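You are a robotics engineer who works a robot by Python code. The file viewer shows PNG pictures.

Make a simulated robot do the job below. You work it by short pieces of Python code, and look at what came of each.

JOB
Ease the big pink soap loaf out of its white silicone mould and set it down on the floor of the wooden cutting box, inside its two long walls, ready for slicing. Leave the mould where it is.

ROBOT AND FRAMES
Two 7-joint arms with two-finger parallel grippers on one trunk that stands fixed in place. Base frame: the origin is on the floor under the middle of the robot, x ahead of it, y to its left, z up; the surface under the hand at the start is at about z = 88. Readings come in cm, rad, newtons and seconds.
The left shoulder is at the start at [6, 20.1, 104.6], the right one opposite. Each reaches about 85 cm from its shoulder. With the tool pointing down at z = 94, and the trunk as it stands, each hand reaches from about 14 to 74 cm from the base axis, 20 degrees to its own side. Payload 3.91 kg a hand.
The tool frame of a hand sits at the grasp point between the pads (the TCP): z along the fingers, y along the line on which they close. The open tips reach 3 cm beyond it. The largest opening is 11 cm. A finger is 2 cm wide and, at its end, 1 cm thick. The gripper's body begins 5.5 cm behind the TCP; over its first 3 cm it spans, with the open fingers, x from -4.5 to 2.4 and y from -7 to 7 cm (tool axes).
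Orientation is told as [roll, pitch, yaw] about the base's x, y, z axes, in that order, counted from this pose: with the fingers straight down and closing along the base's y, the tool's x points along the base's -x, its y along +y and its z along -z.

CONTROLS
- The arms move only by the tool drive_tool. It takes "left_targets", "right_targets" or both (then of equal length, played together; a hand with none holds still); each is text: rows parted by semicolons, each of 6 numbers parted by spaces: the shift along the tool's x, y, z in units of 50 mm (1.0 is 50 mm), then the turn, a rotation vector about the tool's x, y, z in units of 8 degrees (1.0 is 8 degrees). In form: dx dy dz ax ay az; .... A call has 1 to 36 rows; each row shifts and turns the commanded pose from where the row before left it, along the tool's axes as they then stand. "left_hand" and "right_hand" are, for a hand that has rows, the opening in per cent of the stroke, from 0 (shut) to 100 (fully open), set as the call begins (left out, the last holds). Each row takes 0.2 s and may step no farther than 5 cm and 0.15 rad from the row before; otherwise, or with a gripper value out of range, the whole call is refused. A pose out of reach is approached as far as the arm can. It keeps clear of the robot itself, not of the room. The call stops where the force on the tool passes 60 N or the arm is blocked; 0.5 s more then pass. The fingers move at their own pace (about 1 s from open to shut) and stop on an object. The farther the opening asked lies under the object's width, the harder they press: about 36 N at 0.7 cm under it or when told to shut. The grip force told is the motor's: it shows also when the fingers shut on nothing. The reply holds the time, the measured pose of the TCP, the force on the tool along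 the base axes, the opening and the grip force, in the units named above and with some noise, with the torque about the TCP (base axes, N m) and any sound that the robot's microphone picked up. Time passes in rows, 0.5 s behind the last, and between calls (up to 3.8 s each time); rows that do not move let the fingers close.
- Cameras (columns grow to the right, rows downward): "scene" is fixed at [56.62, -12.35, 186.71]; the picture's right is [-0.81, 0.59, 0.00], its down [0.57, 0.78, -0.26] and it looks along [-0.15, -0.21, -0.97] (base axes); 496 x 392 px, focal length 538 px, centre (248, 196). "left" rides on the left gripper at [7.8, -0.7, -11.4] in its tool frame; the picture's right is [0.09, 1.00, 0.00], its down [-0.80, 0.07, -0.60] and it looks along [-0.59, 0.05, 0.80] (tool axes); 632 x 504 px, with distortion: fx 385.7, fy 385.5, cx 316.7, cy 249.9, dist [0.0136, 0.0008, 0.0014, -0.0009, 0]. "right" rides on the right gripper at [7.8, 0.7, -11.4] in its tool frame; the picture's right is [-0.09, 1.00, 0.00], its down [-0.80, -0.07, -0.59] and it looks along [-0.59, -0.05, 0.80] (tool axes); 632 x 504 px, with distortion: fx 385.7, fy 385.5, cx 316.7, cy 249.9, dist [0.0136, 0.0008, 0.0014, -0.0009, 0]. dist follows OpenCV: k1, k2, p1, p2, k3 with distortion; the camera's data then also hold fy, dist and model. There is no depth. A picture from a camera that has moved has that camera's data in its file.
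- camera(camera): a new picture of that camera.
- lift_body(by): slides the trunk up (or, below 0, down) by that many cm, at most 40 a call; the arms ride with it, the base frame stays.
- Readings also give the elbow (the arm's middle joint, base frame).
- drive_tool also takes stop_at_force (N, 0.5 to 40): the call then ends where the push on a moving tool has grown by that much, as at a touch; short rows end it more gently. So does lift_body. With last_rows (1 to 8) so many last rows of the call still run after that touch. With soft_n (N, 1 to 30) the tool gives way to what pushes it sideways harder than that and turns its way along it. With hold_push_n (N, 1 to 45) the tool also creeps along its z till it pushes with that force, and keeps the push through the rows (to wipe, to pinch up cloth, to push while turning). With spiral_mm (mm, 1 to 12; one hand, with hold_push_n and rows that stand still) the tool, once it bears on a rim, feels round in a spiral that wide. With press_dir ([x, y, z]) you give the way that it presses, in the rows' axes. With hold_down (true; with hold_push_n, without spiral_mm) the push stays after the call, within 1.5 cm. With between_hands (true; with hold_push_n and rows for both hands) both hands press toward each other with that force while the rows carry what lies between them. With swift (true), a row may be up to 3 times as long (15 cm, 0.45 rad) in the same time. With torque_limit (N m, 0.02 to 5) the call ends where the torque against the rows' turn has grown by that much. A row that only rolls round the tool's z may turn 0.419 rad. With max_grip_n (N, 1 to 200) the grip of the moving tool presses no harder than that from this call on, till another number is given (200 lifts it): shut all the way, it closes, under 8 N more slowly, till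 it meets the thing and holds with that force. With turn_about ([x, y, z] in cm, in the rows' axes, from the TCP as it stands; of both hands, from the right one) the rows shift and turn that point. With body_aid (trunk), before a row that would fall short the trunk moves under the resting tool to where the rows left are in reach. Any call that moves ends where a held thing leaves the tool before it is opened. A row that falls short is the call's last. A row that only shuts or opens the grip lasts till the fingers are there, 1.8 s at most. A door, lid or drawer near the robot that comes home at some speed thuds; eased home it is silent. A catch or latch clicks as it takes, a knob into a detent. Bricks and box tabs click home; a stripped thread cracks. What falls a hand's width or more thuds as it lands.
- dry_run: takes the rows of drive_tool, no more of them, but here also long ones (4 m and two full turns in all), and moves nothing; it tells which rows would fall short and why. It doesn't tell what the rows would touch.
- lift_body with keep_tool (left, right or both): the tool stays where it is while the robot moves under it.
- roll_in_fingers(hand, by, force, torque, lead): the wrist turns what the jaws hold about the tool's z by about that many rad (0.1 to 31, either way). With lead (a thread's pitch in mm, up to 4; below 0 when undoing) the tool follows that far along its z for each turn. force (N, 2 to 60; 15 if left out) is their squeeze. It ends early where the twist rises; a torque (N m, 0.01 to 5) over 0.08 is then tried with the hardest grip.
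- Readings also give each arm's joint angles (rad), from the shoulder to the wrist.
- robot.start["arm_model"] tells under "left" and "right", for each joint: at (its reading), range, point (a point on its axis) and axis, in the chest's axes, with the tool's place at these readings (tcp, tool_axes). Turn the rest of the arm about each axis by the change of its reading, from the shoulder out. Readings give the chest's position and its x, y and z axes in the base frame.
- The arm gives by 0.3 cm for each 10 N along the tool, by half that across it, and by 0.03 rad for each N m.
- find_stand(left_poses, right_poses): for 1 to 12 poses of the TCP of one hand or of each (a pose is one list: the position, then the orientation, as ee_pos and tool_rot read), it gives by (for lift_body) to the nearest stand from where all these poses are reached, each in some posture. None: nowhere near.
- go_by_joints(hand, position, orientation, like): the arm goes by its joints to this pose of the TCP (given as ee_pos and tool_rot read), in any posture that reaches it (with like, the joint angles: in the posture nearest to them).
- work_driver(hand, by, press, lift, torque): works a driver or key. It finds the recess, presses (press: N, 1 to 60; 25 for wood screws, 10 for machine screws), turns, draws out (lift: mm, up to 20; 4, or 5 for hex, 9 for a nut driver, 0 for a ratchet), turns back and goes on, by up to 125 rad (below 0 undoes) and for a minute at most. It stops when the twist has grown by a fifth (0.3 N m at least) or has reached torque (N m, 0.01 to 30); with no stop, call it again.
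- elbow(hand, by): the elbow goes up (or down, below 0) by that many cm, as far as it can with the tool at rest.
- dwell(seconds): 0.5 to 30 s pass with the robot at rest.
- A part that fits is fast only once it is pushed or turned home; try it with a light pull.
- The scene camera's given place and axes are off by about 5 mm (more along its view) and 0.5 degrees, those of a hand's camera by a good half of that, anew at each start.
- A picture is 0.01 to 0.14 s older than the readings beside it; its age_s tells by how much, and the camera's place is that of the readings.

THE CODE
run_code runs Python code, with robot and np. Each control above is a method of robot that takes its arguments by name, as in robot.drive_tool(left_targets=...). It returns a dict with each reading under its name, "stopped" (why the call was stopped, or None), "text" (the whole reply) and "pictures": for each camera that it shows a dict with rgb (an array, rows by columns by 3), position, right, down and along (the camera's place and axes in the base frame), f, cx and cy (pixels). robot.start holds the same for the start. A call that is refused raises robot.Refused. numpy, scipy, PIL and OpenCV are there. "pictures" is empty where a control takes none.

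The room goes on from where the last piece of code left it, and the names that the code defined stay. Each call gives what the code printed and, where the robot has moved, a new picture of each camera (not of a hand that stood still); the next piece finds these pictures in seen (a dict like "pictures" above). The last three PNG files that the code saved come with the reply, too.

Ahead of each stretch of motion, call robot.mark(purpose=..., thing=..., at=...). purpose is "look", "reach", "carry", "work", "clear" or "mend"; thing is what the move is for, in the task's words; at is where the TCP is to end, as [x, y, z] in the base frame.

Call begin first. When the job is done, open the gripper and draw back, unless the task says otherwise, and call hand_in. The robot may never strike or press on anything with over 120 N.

Request:
begin()

```text
The code runs in /workdir/runs/start0.
t: 0.0
left_ee_pos: [37.73, -2.16, 120.62]
left_tool_rot: [0.0, 0.002, -0.002]
left_contact_force: [-0.1, -0.7, 0.4]
left_torque: [0.0, -0.01, 0.0]
left_width: 11.01
left_gripper_force: 0.0
left_joint angles: [-1.005, 0.471, -0.302, 1.227, -0.127, 1.695, 0.719]
left_elbow: [14.42, 18.45, 137.28]
right_ee_pos: [38.74, -44.24, 113.18]
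right_tool_rot: [0.001, 0.0, 0.001]
right_contact_force: [0.3, -0.4, 0.3]
right_torque: [-0.01, 0.0, 0.03]
right_width: 10.99
right_gripper_force: 0.1
right_joint angles: [-0.019, 0.12, -0.443, 1.393, -0.267, 1.494, -0.417]
right_elbow: [10.36, -31.48, 136.08]
trunk travel left (down, up): [-49.0, 10.0]
chest position: [0.12, -0.14, 104.63]
chest axes: [[1.0, 0.0, -0.0014], [0.0, 1.0, 0.001], [0.0014, -0.001, 1.0]]
at 0 s; pictures: scene, right, left
```

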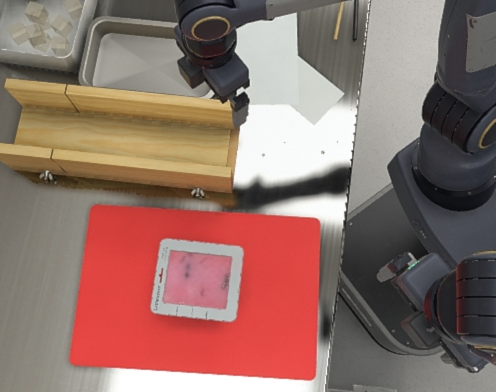

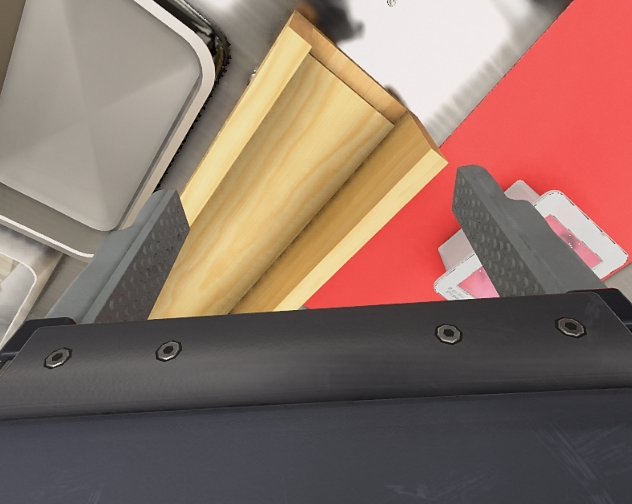

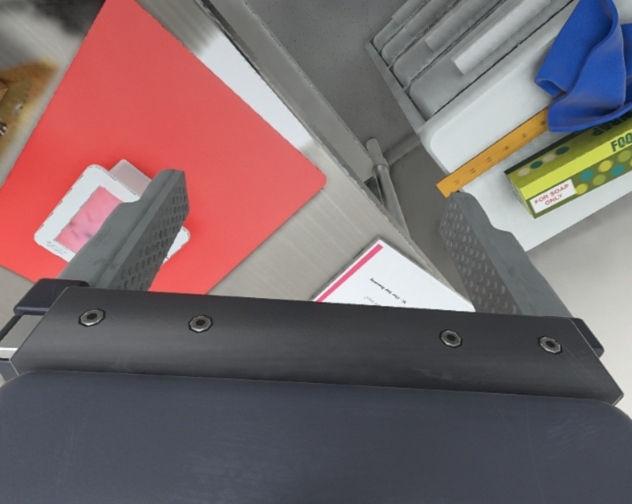

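```python
from PIL import Image
import cv2
P=robot.start['pictures']
for k,v in P.items():
    print(k,{a:b for a,b in v.items() if a!='rgb'})
def crop(im,box,s,name):
    Image.fromarray(im).crop(box).resize(((box[2]-box[0])*s,(box[3]-box[1])*s),Image.BICUBIC).save(name)
crop(P['scene']['rgb'],(130,215,270,345),7,'a.png')
crop(P['right']['rgb'],(420,160,632,320),5,'b.png')
crop(P['left']['rgb'],(20,140,220,300),5,'c.png')
print(robot.start['arm_model'])
```

```text
scene {'position': array([ 56.62, -12.35, 186.71]), 'right': array([-0.8056,  0.5925,  0.    ]), 'down': array([ 0.5724,  0.7783, -0.258 ]), 'along': array([-0.1529, -0.2079, -0.9661]), 'f': 538.5, 'cx': 248.0, 'cy': 196.0, 'age_s': 0.083}
right {'position': array([ 30.86, -43.52, 124.6 ]), 'right': array([ 8.840e-02,  9.961e-01, -2.000e-04]), 'down': array([ 0.8016, -0.071 ,  0.5936]), 'along': array([ 0.5913, -0.0527, -0.8047]), 'f': 385.7, 'cx': 316.7, 'cy': 249.9, 'fy': 385.5, 'dist': array([ 0.0136,  0.0008,  0.0014, -0.0009,  0.    ]), 'model': 'radial', 'age_s': 0.037}
left {'position': array([ 29.87,  -2.83, 131.98]), 'right': array([-0.0887,  0.996 ,  0.0013]), 'down': array([0.801 , 0.0706, 0.5944]), 'along': array([ 0.592 ,  0.0538, -0.8041]), 'f': 385.7, 'cx': 316.7, 'cy': 249.9, 'fy': 385.5, 'dist': array([ 0.0136,  0.0008,  0.0014, -0.0009,  0.    ]), 'model': 'radial', 'age_s': 0.042}
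{'left': {'at': [-1.00601, 0.47089, -0.30177, 1.22679, -0.12689, 1.69506, 0.71838], 'range': [[-2.25147, 2.25147], [-1.46608, 2.05949], [-2.56563, 2.56563], [0.03491, 2.6529], [-2.86234, 2.86234], [-2.00713, 2.00713], [-3.00197, 3.00197]], 'point': [[5.88, 14.71, -15.1], [5.86, 20.25, 0.01], [8.31, 19.7, 9.84], [14.02, 18.44, 32.76], [21.48, 11.92, 34.02], [37.32, -1.93, 36.69], [37.34, -1.94, 29.69]], 'axis': [[-0.0013, 0.3438, 0.939], [0.8449, 0.5027, -0.1829], [-0.2415, 0.0534, -0.9689], [0.6649, 0.7364, -0.1252], [-0.7469, 0.653, -0.1259], [0.6582, 0.7529, 0.0004], [-0.0018, 0.001, 1.0]], 'slides': [False, False, False, False, False, False, False], 'tcp': [37.36, -1.95, 16.19], 'tool_axes': [[-1.0, 0.0001, -0.0018], [0.0001, 1.0, -0.001], [0.0018, -0.001, -1.0]]}, 'right': {'at': [-0.01902, 0.12078, -0.44401, 1.39347, -0.26738, 1.49487, -0.41783], 'range': [[-2.25147, 2.25147], [-1.46608, 2.05949], [-2.56563, 2.56563], [0.03491, 2.6529], [-2.86234, 2.86234], [-2.00713, 2.00713], [-3.00197, 3.00197]], 'point': [[5.88, -14.53, -15.07], [5.86, -20.04, 0.05], [7.07, -23.46, 9.52], [9.89, -31.44, 31.61], [18.99, -35.47, 30.88], [38.33, -44.05, 29.32], [38.34, -44.06, 22.32]], 'axis': [[0.0013, 0.342, -0.9397], [-0.0195, 0.9395, 0.3419], [0.1192, -0.3373, 0.9338], [0.4088, 0.8738, 0.2634], [0.9117, -0.4044, -0.0736], [0.4055, 0.9141, -0.0001], [0.0021, -0.001, -1.0]], 'slides': [False, False, False, False, False, False, False], 'tcp': [38.37, -44.07, 8.82], 'tool_axes': [[-1.0, -0.0004, -0.0021], [-0.0004, 1.0, -0.001], [0.0021, -0.001, -1.0]]}}
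at 0 s; pictures: a.png, b.png, c.png
```

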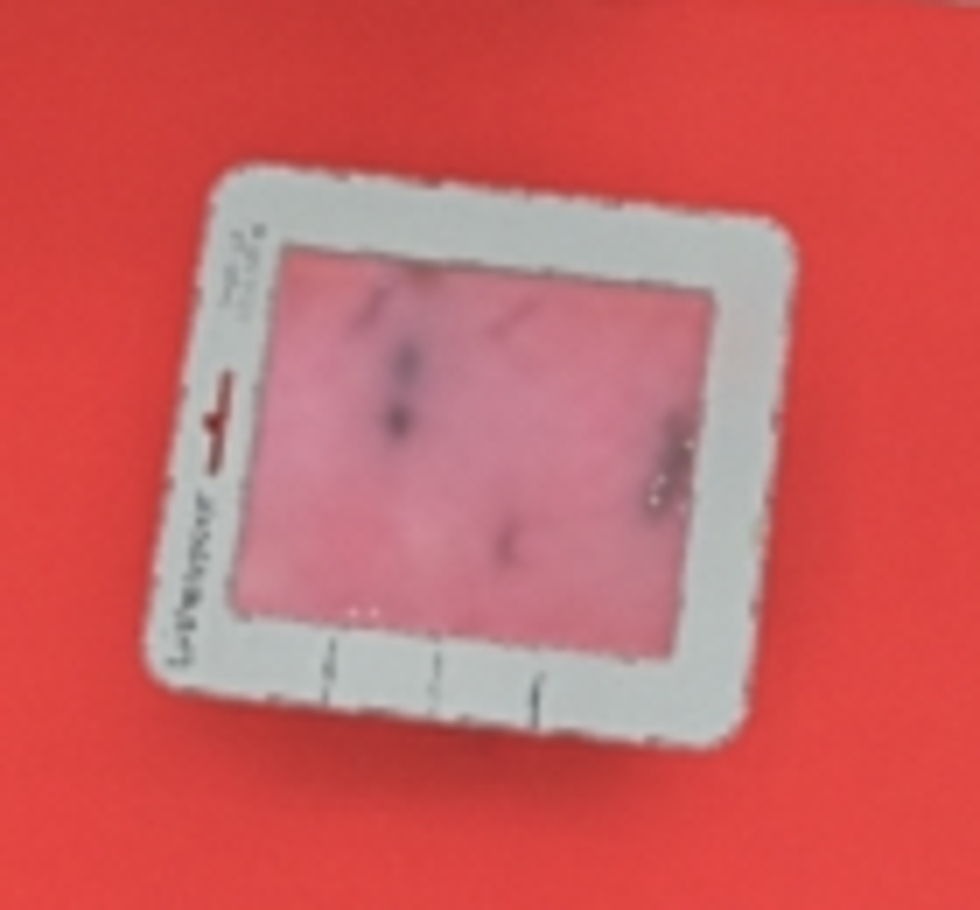

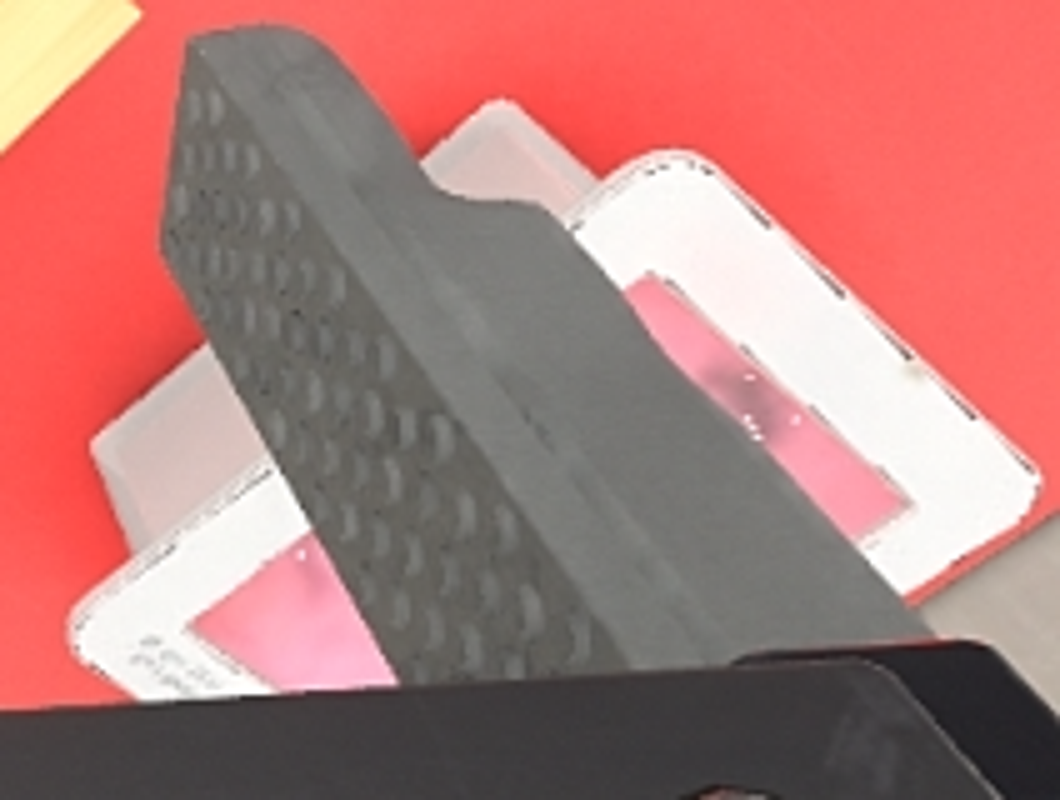

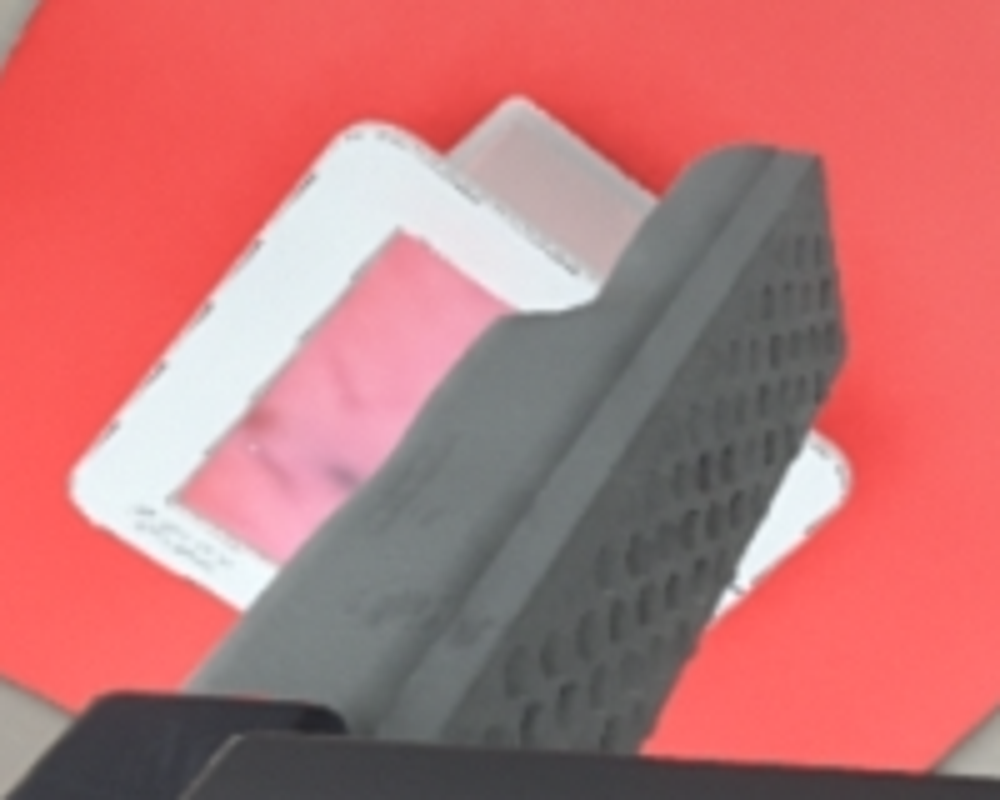

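```python
def ray(c,u,v):
    if 'dist' in c:
        K=np.array([[c['f'],0,c['cx']],[0,c['fy'],c['cy']],[0,0,1.]])
        x,y=cv2.undistortPoints(np.array([[[u,v]]],float),K,np.array(c['dist']))[0,0]
    else:
        x,y=(u-c['cx'])/c['f'],(v-c['cy'])/c['f']
    d=np.array(c['along'])+x*np.array(c['right'])+y*np.array(c['down'])
    return np.array(c['position']),d/np.linalg.norm(d)
def tri(obs):
    A=np.zeros((3,3));b=np.zeros(3);R=[ray(*o) for o in obs]
    for p,d in R:
        M=np.eye(3)-np.outer(d,d);A+=M;b+=M@p
    X=np.linalg.solve(A,b)
    return X,[np.linalg.norm(np.cross(X-p,d)) for p,d in R]
def onz(c,u,v,z):
    p,d=ray(c,u,v);return p+d*(z-p[2])/d[2]
def proj(c,X):
    X=np.array(X,float)-c['position'];q=np.array([X@c['right'],X@c['down'],X@c['along']])
    if 'dist' in c:
        K=np.array([[c['f'],0,c['cx']],[0,c['fy'],c['cy']],[0,0,1.]])
        return cv2.projectPoints(q[None],np.zeros(3),np.zeros(3),K,np.array(c['dist']))[0][0,0]
    return np.array([c['cx']+c['f']*q[0]/q[2],c['cy']+c['f']*q[1]/q[2]])
np.set_printoptions(precision=2,suppress=True)
S=lambda u,v:(P['scene'],130+u/7-.5,215+v/7-.5)
Rr=lambda u,v:(P['right'],420+u/5-.5,160+v/5-.5)
L=lambda u,v:(P['left'],20+u/5-.5,140+v/5-.5)
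print('TL',tri([S(283,243),Rr(188,626),L(168,502)]))
print('TR',tri([S(716,291),Rr(651,271),L(402,229)]))
print('BR',tri([S(675,660),Rr(915,503)]))
print('bottom TR',tri([Rr(503,97),L(518,94)]))
print('flange TR',tri([S(788,225),Rr(675,150),L(365,122)]))
print('flange TL',tri([S(222,172),Rr(68,630),L(70,490)]))
print('mat',tri([(P['scene'],316,379),(P['left'],327,180)]))
for n,p in dict(TL=(283,243),TR=(716,291),BR=(675,660),BL=(232,612)).items():
    print(n,onz(*S(*p),95))
crop(P['scene']['rgb'],(0,60,270,220),4,'a.png')
crop(P['right']['rgb'],(130,0,470,330),3,'b.png')
crop(P['scene']['rgb'],(0,0,496,392),2,'c.png')
```

```text
TL (array([ 58.59, -31.75,  94.65]), [np.float64(0.7219342993489888), np.float64(0.2989856615092278), np.float64(0.4849207466213821)])
TR (array([ 50.69, -24.54,  94.73]), [np.float64(0.6456347628717223), np.float64(0.24362087618054104), np.float64(0.48692836449302834)])
BR (array([ 56.39, -18.35,  95.1 ]), [np.float64(0.3168103850525655), np.float64(0.31681038505257564)])
bottom TR (array([ 50.51, -24.17,  88.11]), [np.float64(0.0684343452937542), np.float64(0.0684343452937522)])
flange TR (array([ 48.29, -24.78,  94.67]), [np.float64(0.6949786804818789), np.float64(0.27524209640708397), np.float64(0.519478151862296)])
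flange TL (array([ 58.78, -34.16,  94.32]), [np.float64(0.7506059001001627), np.float64(0.3611095649275414), np.float64(0.4576333791431166)])
mat (array([51.04,  0.15, 88.46]), [np.float64(0.24758257525774047), np.float64(0.24758257525774027)])
TL [ 58.51 -32.41  95.  ]
TR [ 50.65 -25.16  95.  ]
BR [ 56.62 -18.57  95.  ]
BL [ 64.5  -25.76  95.  ]
at 0 s; pictures: a.png, b.png, c.png
```

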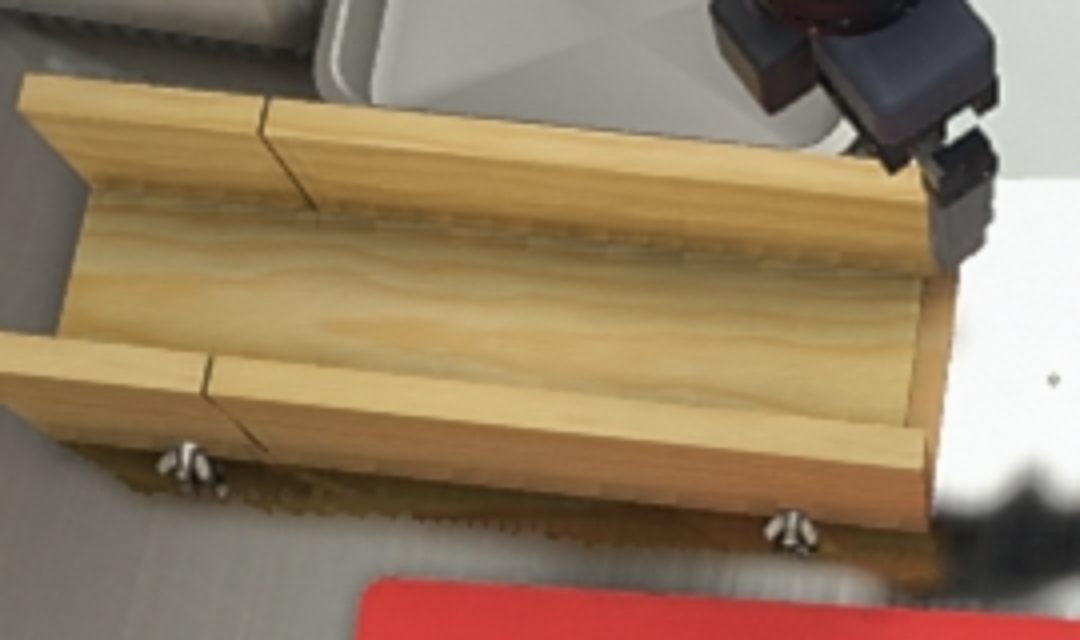

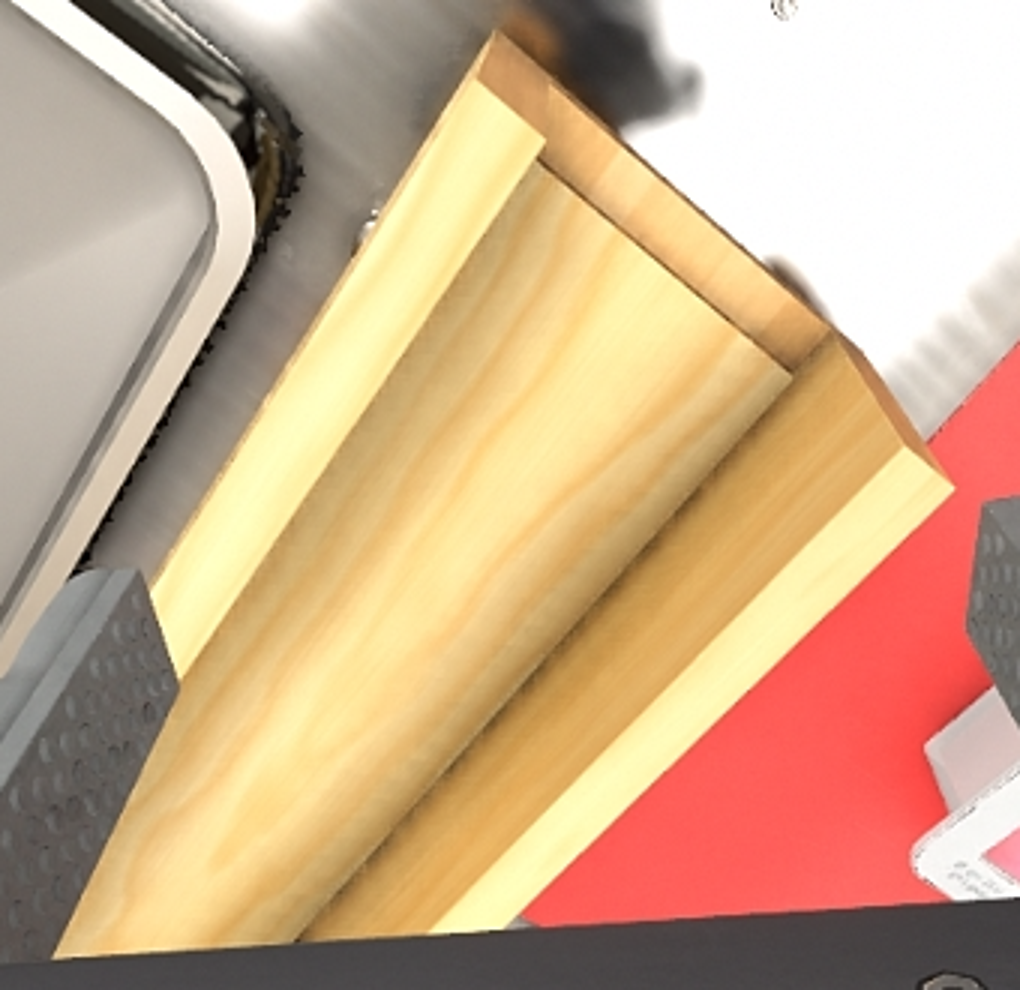

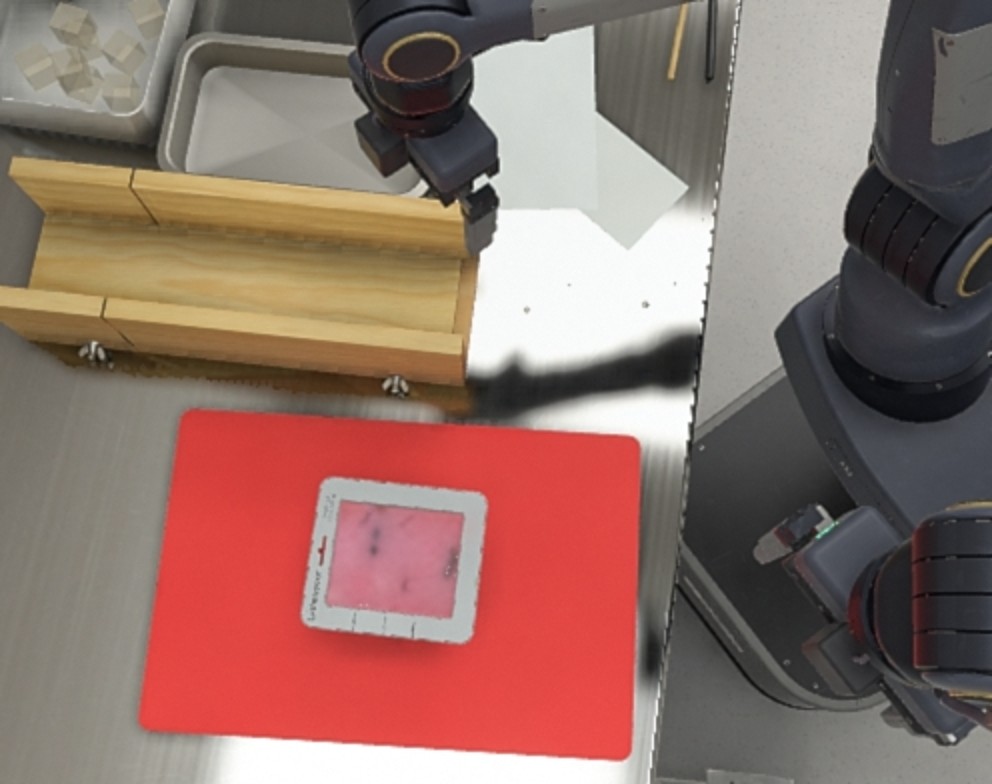

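```python
S2=lambda u,v:(P['scene'],u/4-.5,60+v/4-.5)
R2=lambda u,v:(P['right'],130+u/3-.5,v/3-.5)
print('near wall inner top',tri([S2(924,430),R2(906,447)]))
print('near wall outer top',tri([S2(922,468),R2(955,488)]))
print('floor end far',tri([S2(922,280),R2(535,156)]))
for z in (87.8,):
    print([onz(*R2(*p),z) for p in [(495,31),(550,83),(833,330)]])
for z in (89.5,90,90.5,91,92):
    print(z,[onz(*R2(*p),z) for p in [(540,160),(792,375)]])
for z in (96,97,98,99,100):
    print(z,[onz(*R2(*p),z) for p in [(476,78),(546,138),(906,447),(955,488),(180,680),(430,932)]])
def avg(cam,n=8):
    ims=[]
    for i in range(n):
        r=robot.camera(camera=cam);c=r['pictures'][cam];ims.append(c['rgb'].astype(float))
    c=dict(c);c['rgb']=np.clip(np.mean(ims,0),0,255).astype(np.uint8);return c,r
A0={}
for k in ('scene','left','right'):
    A0[k],r=avg(k,6)
print(r['text'])
crop(A0['scene']['rgb'],(130,215,270,345),7,'a.png')
crop(A0['right']['rgb'],(420,160,632,320),5,'b.png')
crop(A0['left']['rgb'],(20,140,220,300),5,'c.png')
```

```text
near wall inner top (array([ 41.89, -36.82,  99.15]), [np.float64(0.3590730034198961), np.float64(0.3590730034199016)])
near wall outer top (array([ 42.98, -35.55,  99.12]), [np.float64(0.307147141694149), np.float64(0.3071471416941457)])
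floor end far (array([ 36.38, -44.97,  91.69]), [np.float64(0.3917631691033334), np.float64(0.39176316910332887)])
[array([ 33.64, -45.57,  87.8 ]), array([ 34.98, -44.21,  87.8 ]), array([ 42.4 , -36.07,  87.8 ])]
89.5 [array([ 36.58, -44.62,  89.5 ]), array([ 43.11, -37.58,  89.5 ])]
90 [array([ 36.5 , -44.61,  90.  ]), array([ 42.93, -37.67,  90.  ])]
90.5 [array([ 36.42, -44.59,  90.5 ]), array([ 42.76, -37.75,  90.5 ])]
91 [array([ 36.34, -44.57,  91.  ]), array([ 42.58, -37.84,  91.  ])]
92 [array([ 36.17, -44.54,  92.  ]), array([ 42.24, -38.01,  92.  ])]
96 [array([ 33.83, -45.63,  96.  ]), array([ 35.1 , -44.24,  96.  ]), array([ 42.97, -35.71,  96.  ]), array([ 44.22, -34.33,  96.  ]), array([ 48.3 , -56.31,  96.  ]), array([ 59.23, -50.63,  96.  ])]
97 [array([ 33.73, -45.55,  97.  ]), array([ 34.95, -44.22,  97.  ]), array([ 42.54, -35.98,  97.  ]), array([ 43.75, -34.65,  97.  ]), array([ 47.69, -55.86,  97.  ]), array([ 58.24, -50.38,  97.  ])]
98 [array([ 33.62, -45.48,  98.  ]), array([ 34.8 , -44.19,  98.  ]), array([ 42.12, -36.26,  98.  ]), array([ 43.28, -34.98,  98.  ]), array([ 47.08, -55.41,  98.  ]), array([ 57.25, -50.13,  98.  ])]
99 [array([ 33.52, -45.4 ,  99.  ]), array([ 34.65, -44.17,  99.  ]), array([ 41.7 , -36.53,  99.  ]), array([ 42.82, -35.3 ,  99.  ]), array([ 46.47, -54.97,  99.  ]), array([ 56.26, -49.88,  99.  ])]
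100 [array([ 33.41, -45.33, 100.  ]), array([ 34.51, -44.14, 100.  ]), array([ 41.27, -36.8 , 100.  ]), array([ 42.35, -35.62, 100.  ]), array([ 45.86, -54.52, 100.  ]), array([ 55.27, -49.63, 100.  ])]
taken
at 0 s; pictures: a.png, b.png, c.png
```

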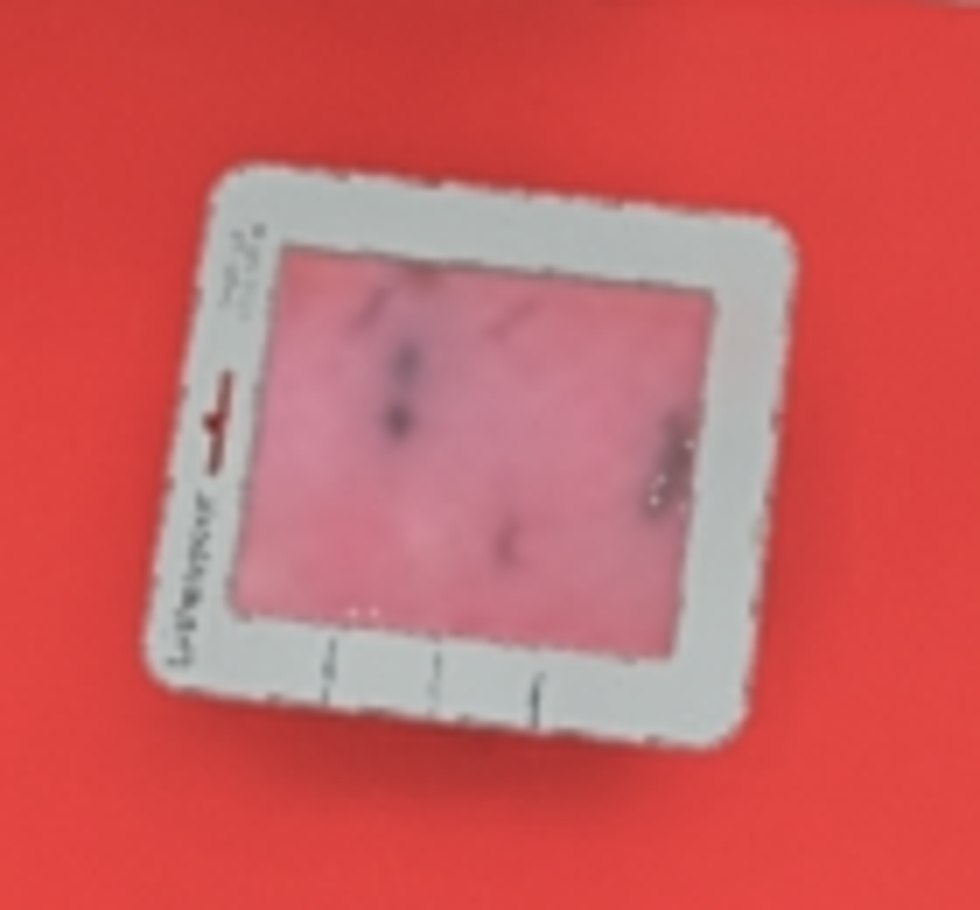

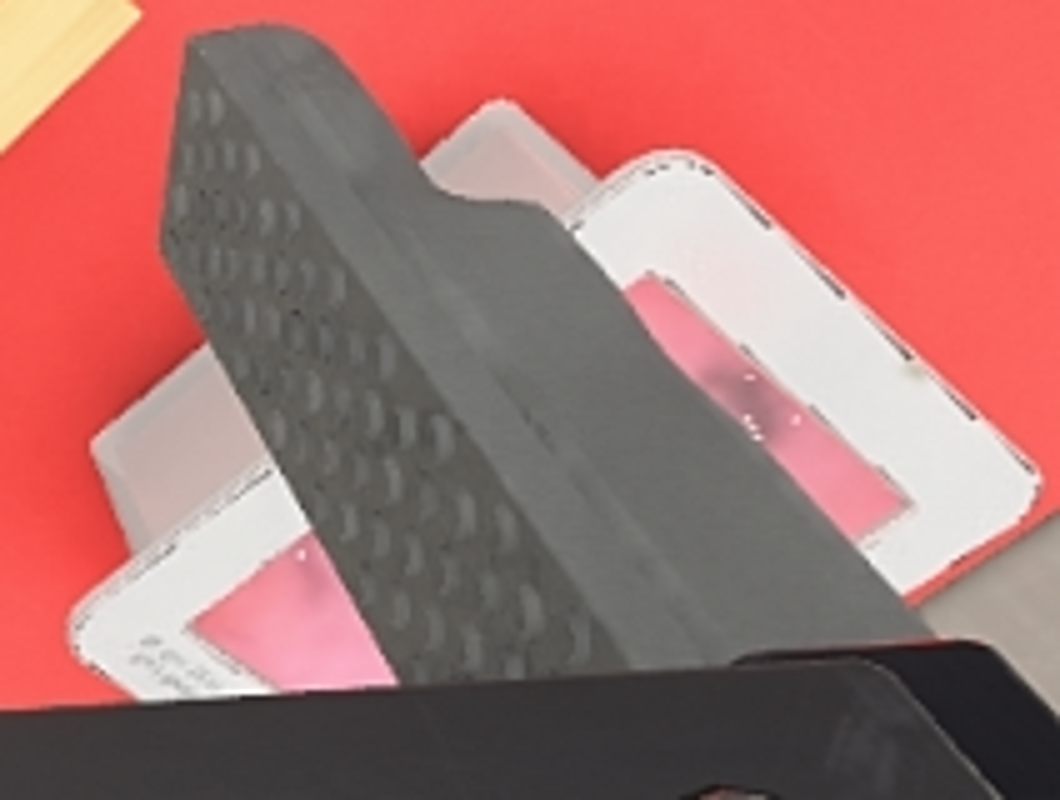

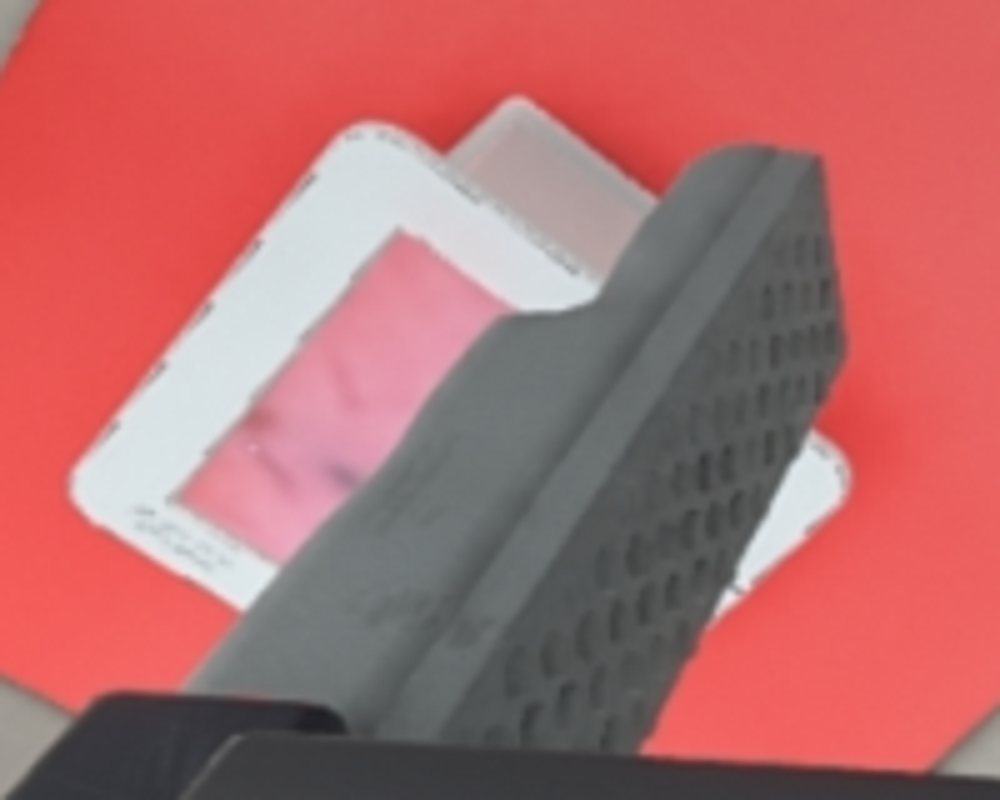

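```python
from scipy.spatial.transform import Rotation as Rot, Slerp
R0=np.diag([-1.,1,-1])
def Rof(rpy): return Rot.from_euler('xyz',rpy).as_matrix()@R0
def rpyof(R): return Rot.from_matrix(R@R0.T).as_euler('xyz')
last=dict(robot.start)
def pose(h): return np.array(last[h+'_ee_pos'],float),Rof(last[h+'_tool_rot'])
def path(p0,Ra,wps,step=3.0,ang=0.12,n=None):
    out=[]
    for p1,Rb in wps:
        p1=np.array(p1,float)
        a=Rot.from_matrix(Ra.T@Rb).as_rotvec()
        k=n or max(1,int(np.ceil(max(np.linalg.norm(p1-p0)/step,np.linalg.norm(a)/ang))))
        for i in range(1,k+1):
            out.append((p0+(p1-p0)*i/k,Ra@Rot.from_rotvec(a*i/k).as_matrix()))
        p0,Ra=p1,Rb
    return out
def rows(p0,Ra,ps):
    o=[]
    for p1,Rb in ps:
        d=Ra.T@(p1-p0)/5;a=np.degrees(Rot.from_matrix(Ra.T@Rb).as_rotvec())/8
        o.append(' '.join('%.5f'%x for x in [*d,*a]));p0,Ra=p1,Rb
    return o
Z='0 0 0 0 0 0'
def show(r,hs=('left','right')):
    print('t',r.get('t'),'stopped',r['stopped'])
    for h in hs:
        print(h,*[f"{k}={r.get(h+'_'+k)}" for k in ('ee_pos','tool_rot','contact_force','torque','width','gripper_force')])
    for l in r['text'].split('\n'):
        if not l.startswith(('left_','right_','t:','chest','trunk')): print('  |',l)
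def go(h,wps,step=3.0,ang=0.12,hand=None,hold=0,n=None,**kw):
    p0,Ra=pose(h);o=rows(p0,Ra,path(p0,Ra,wps,step,ang,n))+[Z]*hold
    a={h+'_targets':';'.join(o)}
    if hand is not None:a[h+'_hand']=hand
    r=robot.drive_tool(**a,**kw);last.update(r);show(r,(h,));return r
def dry(h,wps,step=8,ang=0.4):
    p0,Ra=pose(h);o=rows(p0,Ra,path(p0,Ra,wps,step,ang))
    print(robot.dry_run(**{h+'_targets':';'.join(o)})['text'])
yaw=np.radians(-42.4)
Rg=Rof([0,0,yaw])
tgt=[55.3,-23,104.5]
dry('right',[(tgt,Rg)])
robot.mark(purpose='reach',thing='pink soap loaf',at=tgt)
r=go('right',[(tgt,Rg)])
```

```text
every row is in reach
t 3.1 stopped None
right ee_pos=[55.17, -22.95, 104.54] tool_rot=[-0.004, 0.001, -0.736] contact_force=[1.5, -0.1, 0.1] torque=[-0.02, 0.0, 0.0] width=10.99 gripper_force=0.1
  | right joints allow a turn about the tool's z of: [2.618, -4.014]
at 3 s; pictures: scene, right
```

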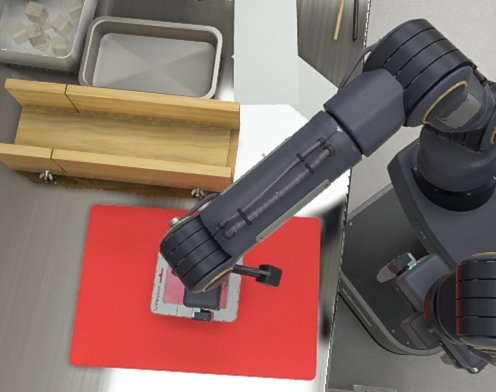

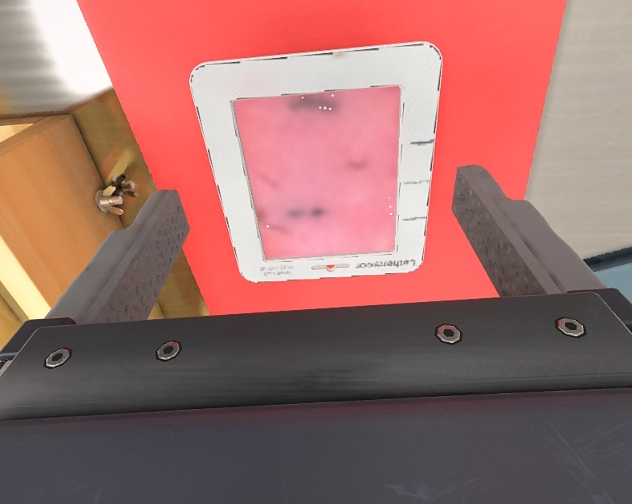

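```python
A1={k:avg(k,6)[0] for k in ('right','scene','left')}
print({a:b for a,b in A1['right'].items() if a!='rgb'})
crop(A1['right']['rgb'],(175,25,455,295),4,'a.png')
crop(A1['scene']['rgb'],(0,60,270,220),4,'b.png')
crop(A1['left']['rgb'],(0,0,316,320),3,'c.png')
```

```text
{'position': array([ 49.89, -17.19, 115.94]), 'right': array([ 0.73,  0.68, -0.  ]), 'down': array([ 0.55, -0.59,  0.59]), 'along': array([ 0.4 , -0.44, -0.8 ]), 'f': 385.7, 'cx': 316.7, 'cy': 249.9, 'fy': 385.5, 'dist': array([ 0.01,  0.  ,  0.  , -0.  ,  0.  ]), 'model': 'radial', 'age_s': 0.033}
at 3 s; pictures: a.png, b.png, c.png
```

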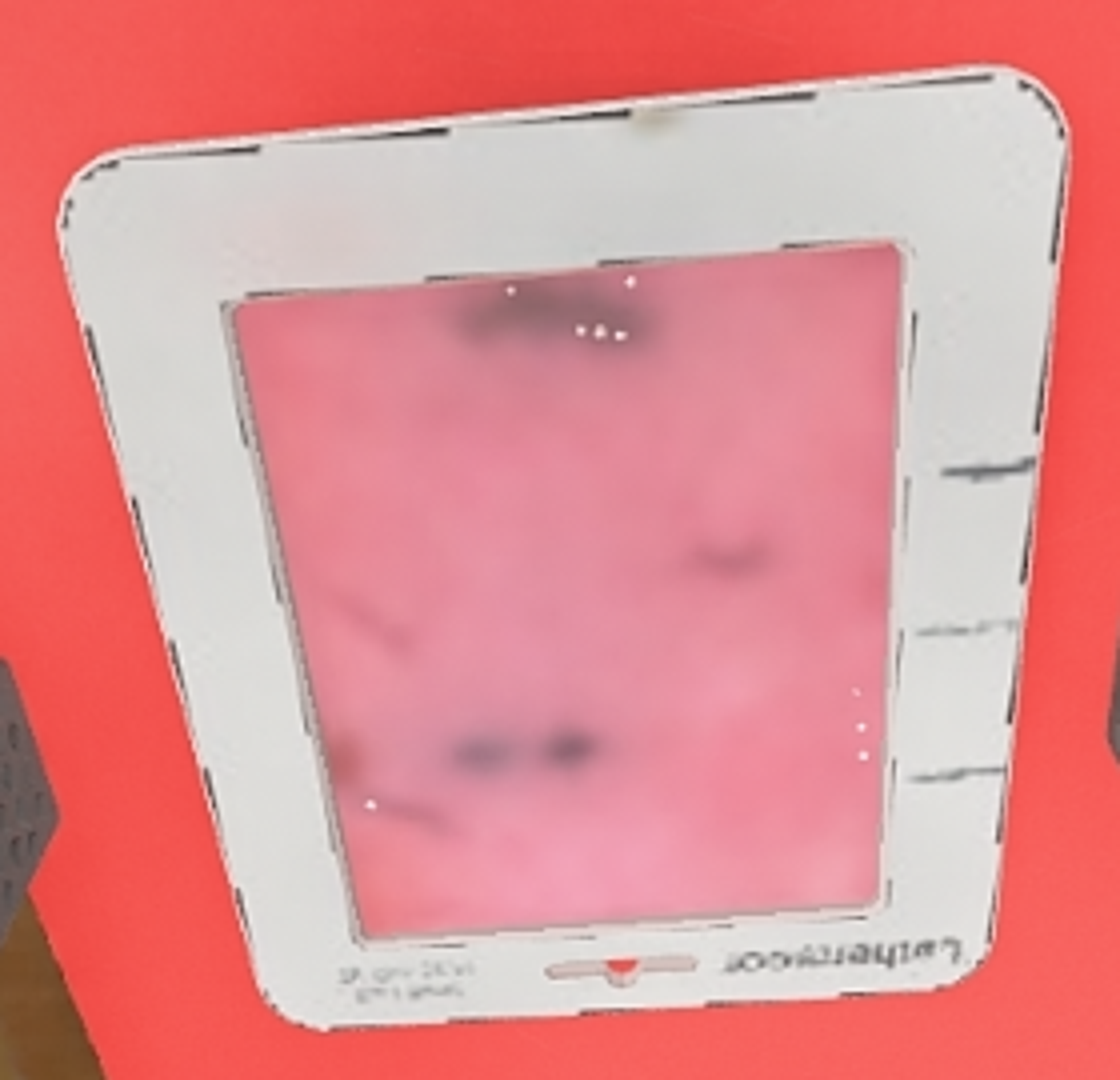

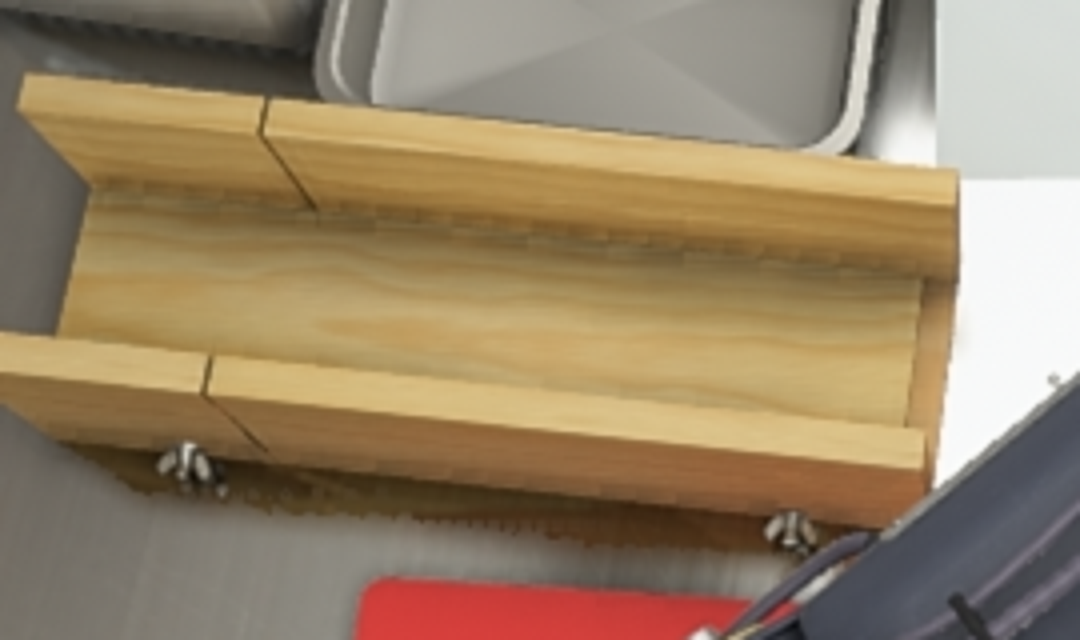

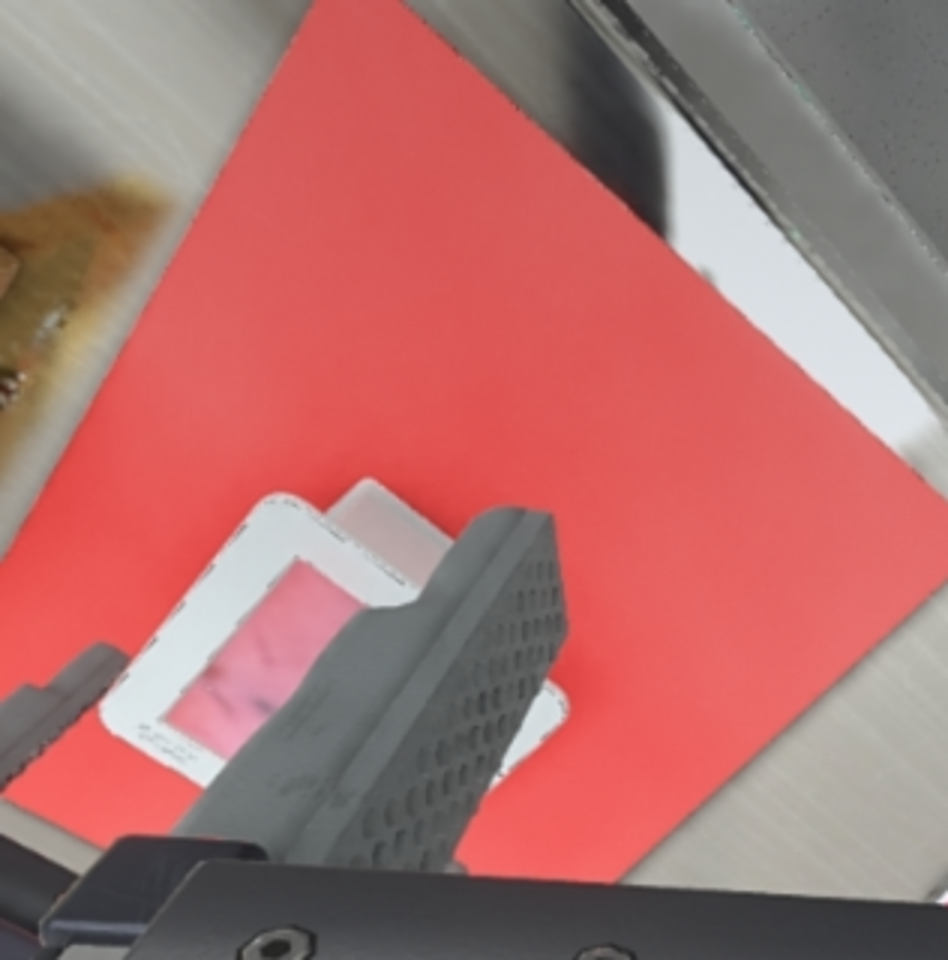

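```python
Image.fromarray(A1['right']['rgb']).crop((235,235,430,290)).rotate(180).resize((195*6,55*6),Image.LANCZOS).save('a.png')
H=lambda u,v:(A1['right'],175+u/4-.5,25+v/4-.5)
print('TL',tri([H(364,940),Rr(188,626),L(174,500)]))
print('TR',tri([H(232,303),Rr(651,271),L(402,229)]))
print('BR',tri([H(901,243),Rr(915,503)]))
print('TL',tri([H(364,940),Rr(188,626)]))
print('TR',tri([H(232,303),Rr(651,271)]))
print('dot',tri([H(371,804),Rr(302,554)]),tri([H(371,804),Rr(302,554),L(254,447)]))
print('dot',tri([H(511,290),Rr(750,377)]))
print('dot',tri([H(631,282),Rr(796,419)]))
for z in (94.2,94.6):
    Q=[onz(*H(*p),z) for p in [(364,940),(232,303),(901,243),(876,903)]]
    print(z,Q,[np.linalg.norm(Q[i]-Q[i-1]) for i in range(4)],np.mean(Q,0))
crop(A1['right']['rgb'],(0,60,200,340),4,'b.png')
```

```text
TL (array([ 58.52, -31.43,  94.67]), [np.float64(0.3353427844767941), np.float64(0.042881066861494684), np.float64(0.35539410348185557)])
TR (array([ 50.63, -24.28,  94.76]), [np.float64(0.27380714679612184), np.float64(0.039730921109731476), np.float64(0.29716313907058317)])
BR (array([ 56.32, -17.99,  94.92]), [np.float64(0.012806579705803924), np.float64(0.012806579705812301)])
TL (array([ 58.3 , -31.58,  94.98]), [np.float64(0.023863751301901735), np.float64(0.023863751301872956)])
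TR (array([ 50.47, -24.45,  94.96]), [np.float64(0.006712532564388174), np.float64(0.006712532564376303)])
dot (array([ 56.75, -29.46,  94.75]), [np.float64(0.006105228383111698), np.float64(0.00610522838309735)]) (array([ 56.95, -29.3 ,  94.45]), [np.float64(0.3304252417511338), np.float64(0.04699326999805249), np.float64(0.3457382432302521)])
dot (array([ 53.09, -21.89,  94.76]), [np.float64(0.019693177459544596), np.float64(0.019693177459537716)])
dot (array([ 54.17, -20.73,  94.74]), [np.float64(0.012327281747736743), np.float64(0.012327281747763333)])
94.2 [array([ 58.64, -32.13,  94.2 ]), array([ 50.49, -24.72,  94.2 ]), array([ 56.55, -18.02,  94.2 ]), array([ 64.68, -25.36,  94.2 ])] [np.float64(9.071522890063099), np.float64(11.019008881899211), np.float64(9.029884314107518), np.float64(10.955026830878875)] [ 57.59 -25.06  94.2 ]
94.6 [array([ 58.48, -31.86,  94.6 ]), array([ 50.48, -24.58,  94.6 ]), array([ 56.43, -18.  ,  94.6 ]), array([ 64.41, -25.21,  94.6 ])] [np.float64(8.904613545259739), np.float64(10.816267228138413), np.float64(8.863741088456967), np.float64(10.753462399767958)] [ 57.45 -24.91  94.6 ]
at 3 s; pictures: a.png, b.png
```

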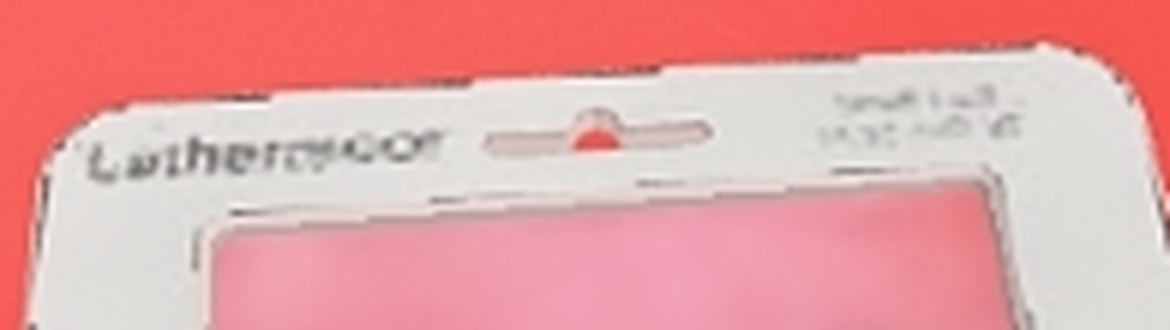

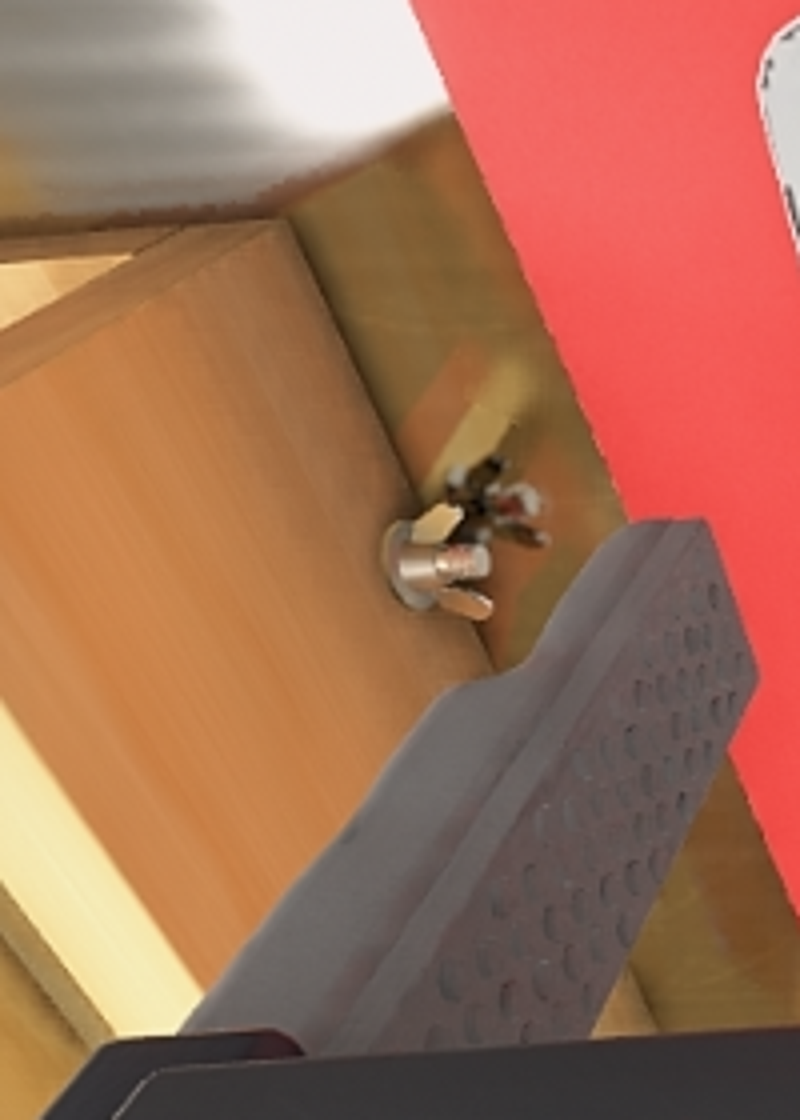

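```python
for h in ('right','left'):
    p,R=pose(h);c=A1[h]
    for y in (-5.5,5.5):
        print(h,y,[proj(c,p+R@np.array([x,y,3])) for x in (1,-1)])
def two(im,b1,b2,s,name):
    a=[np.array(Image.fromarray(im).crop(b).resize(((b[2]-b[0])*s,(b[3]-b[1])*s),Image.BICUBIC)) for b in (b1,b2)]
    Image.fromarray(np.hstack(a)).save(name)
two(A0['right']['rgb'],(40,150,200,330),(440,150,600,330),4,'a.png')
two(A0['left']['rgb'],(40,150,200,330),(430,150,590,330),4,'b.png')
```

```text
right -5.5 [array([181.57, 184.77]), array([194.88, 225.48])]
right 5.5 [array([452.41, 163.4 ]), array([446.68, 207.  ])]
left -5.5 [array([179.35, 164.39]), array([185.02, 207.99])]
left 5.5 [array([450.2 , 186.95]), array([436.84, 227.37])]
at 3 s; pictures: a.png, b.png
```

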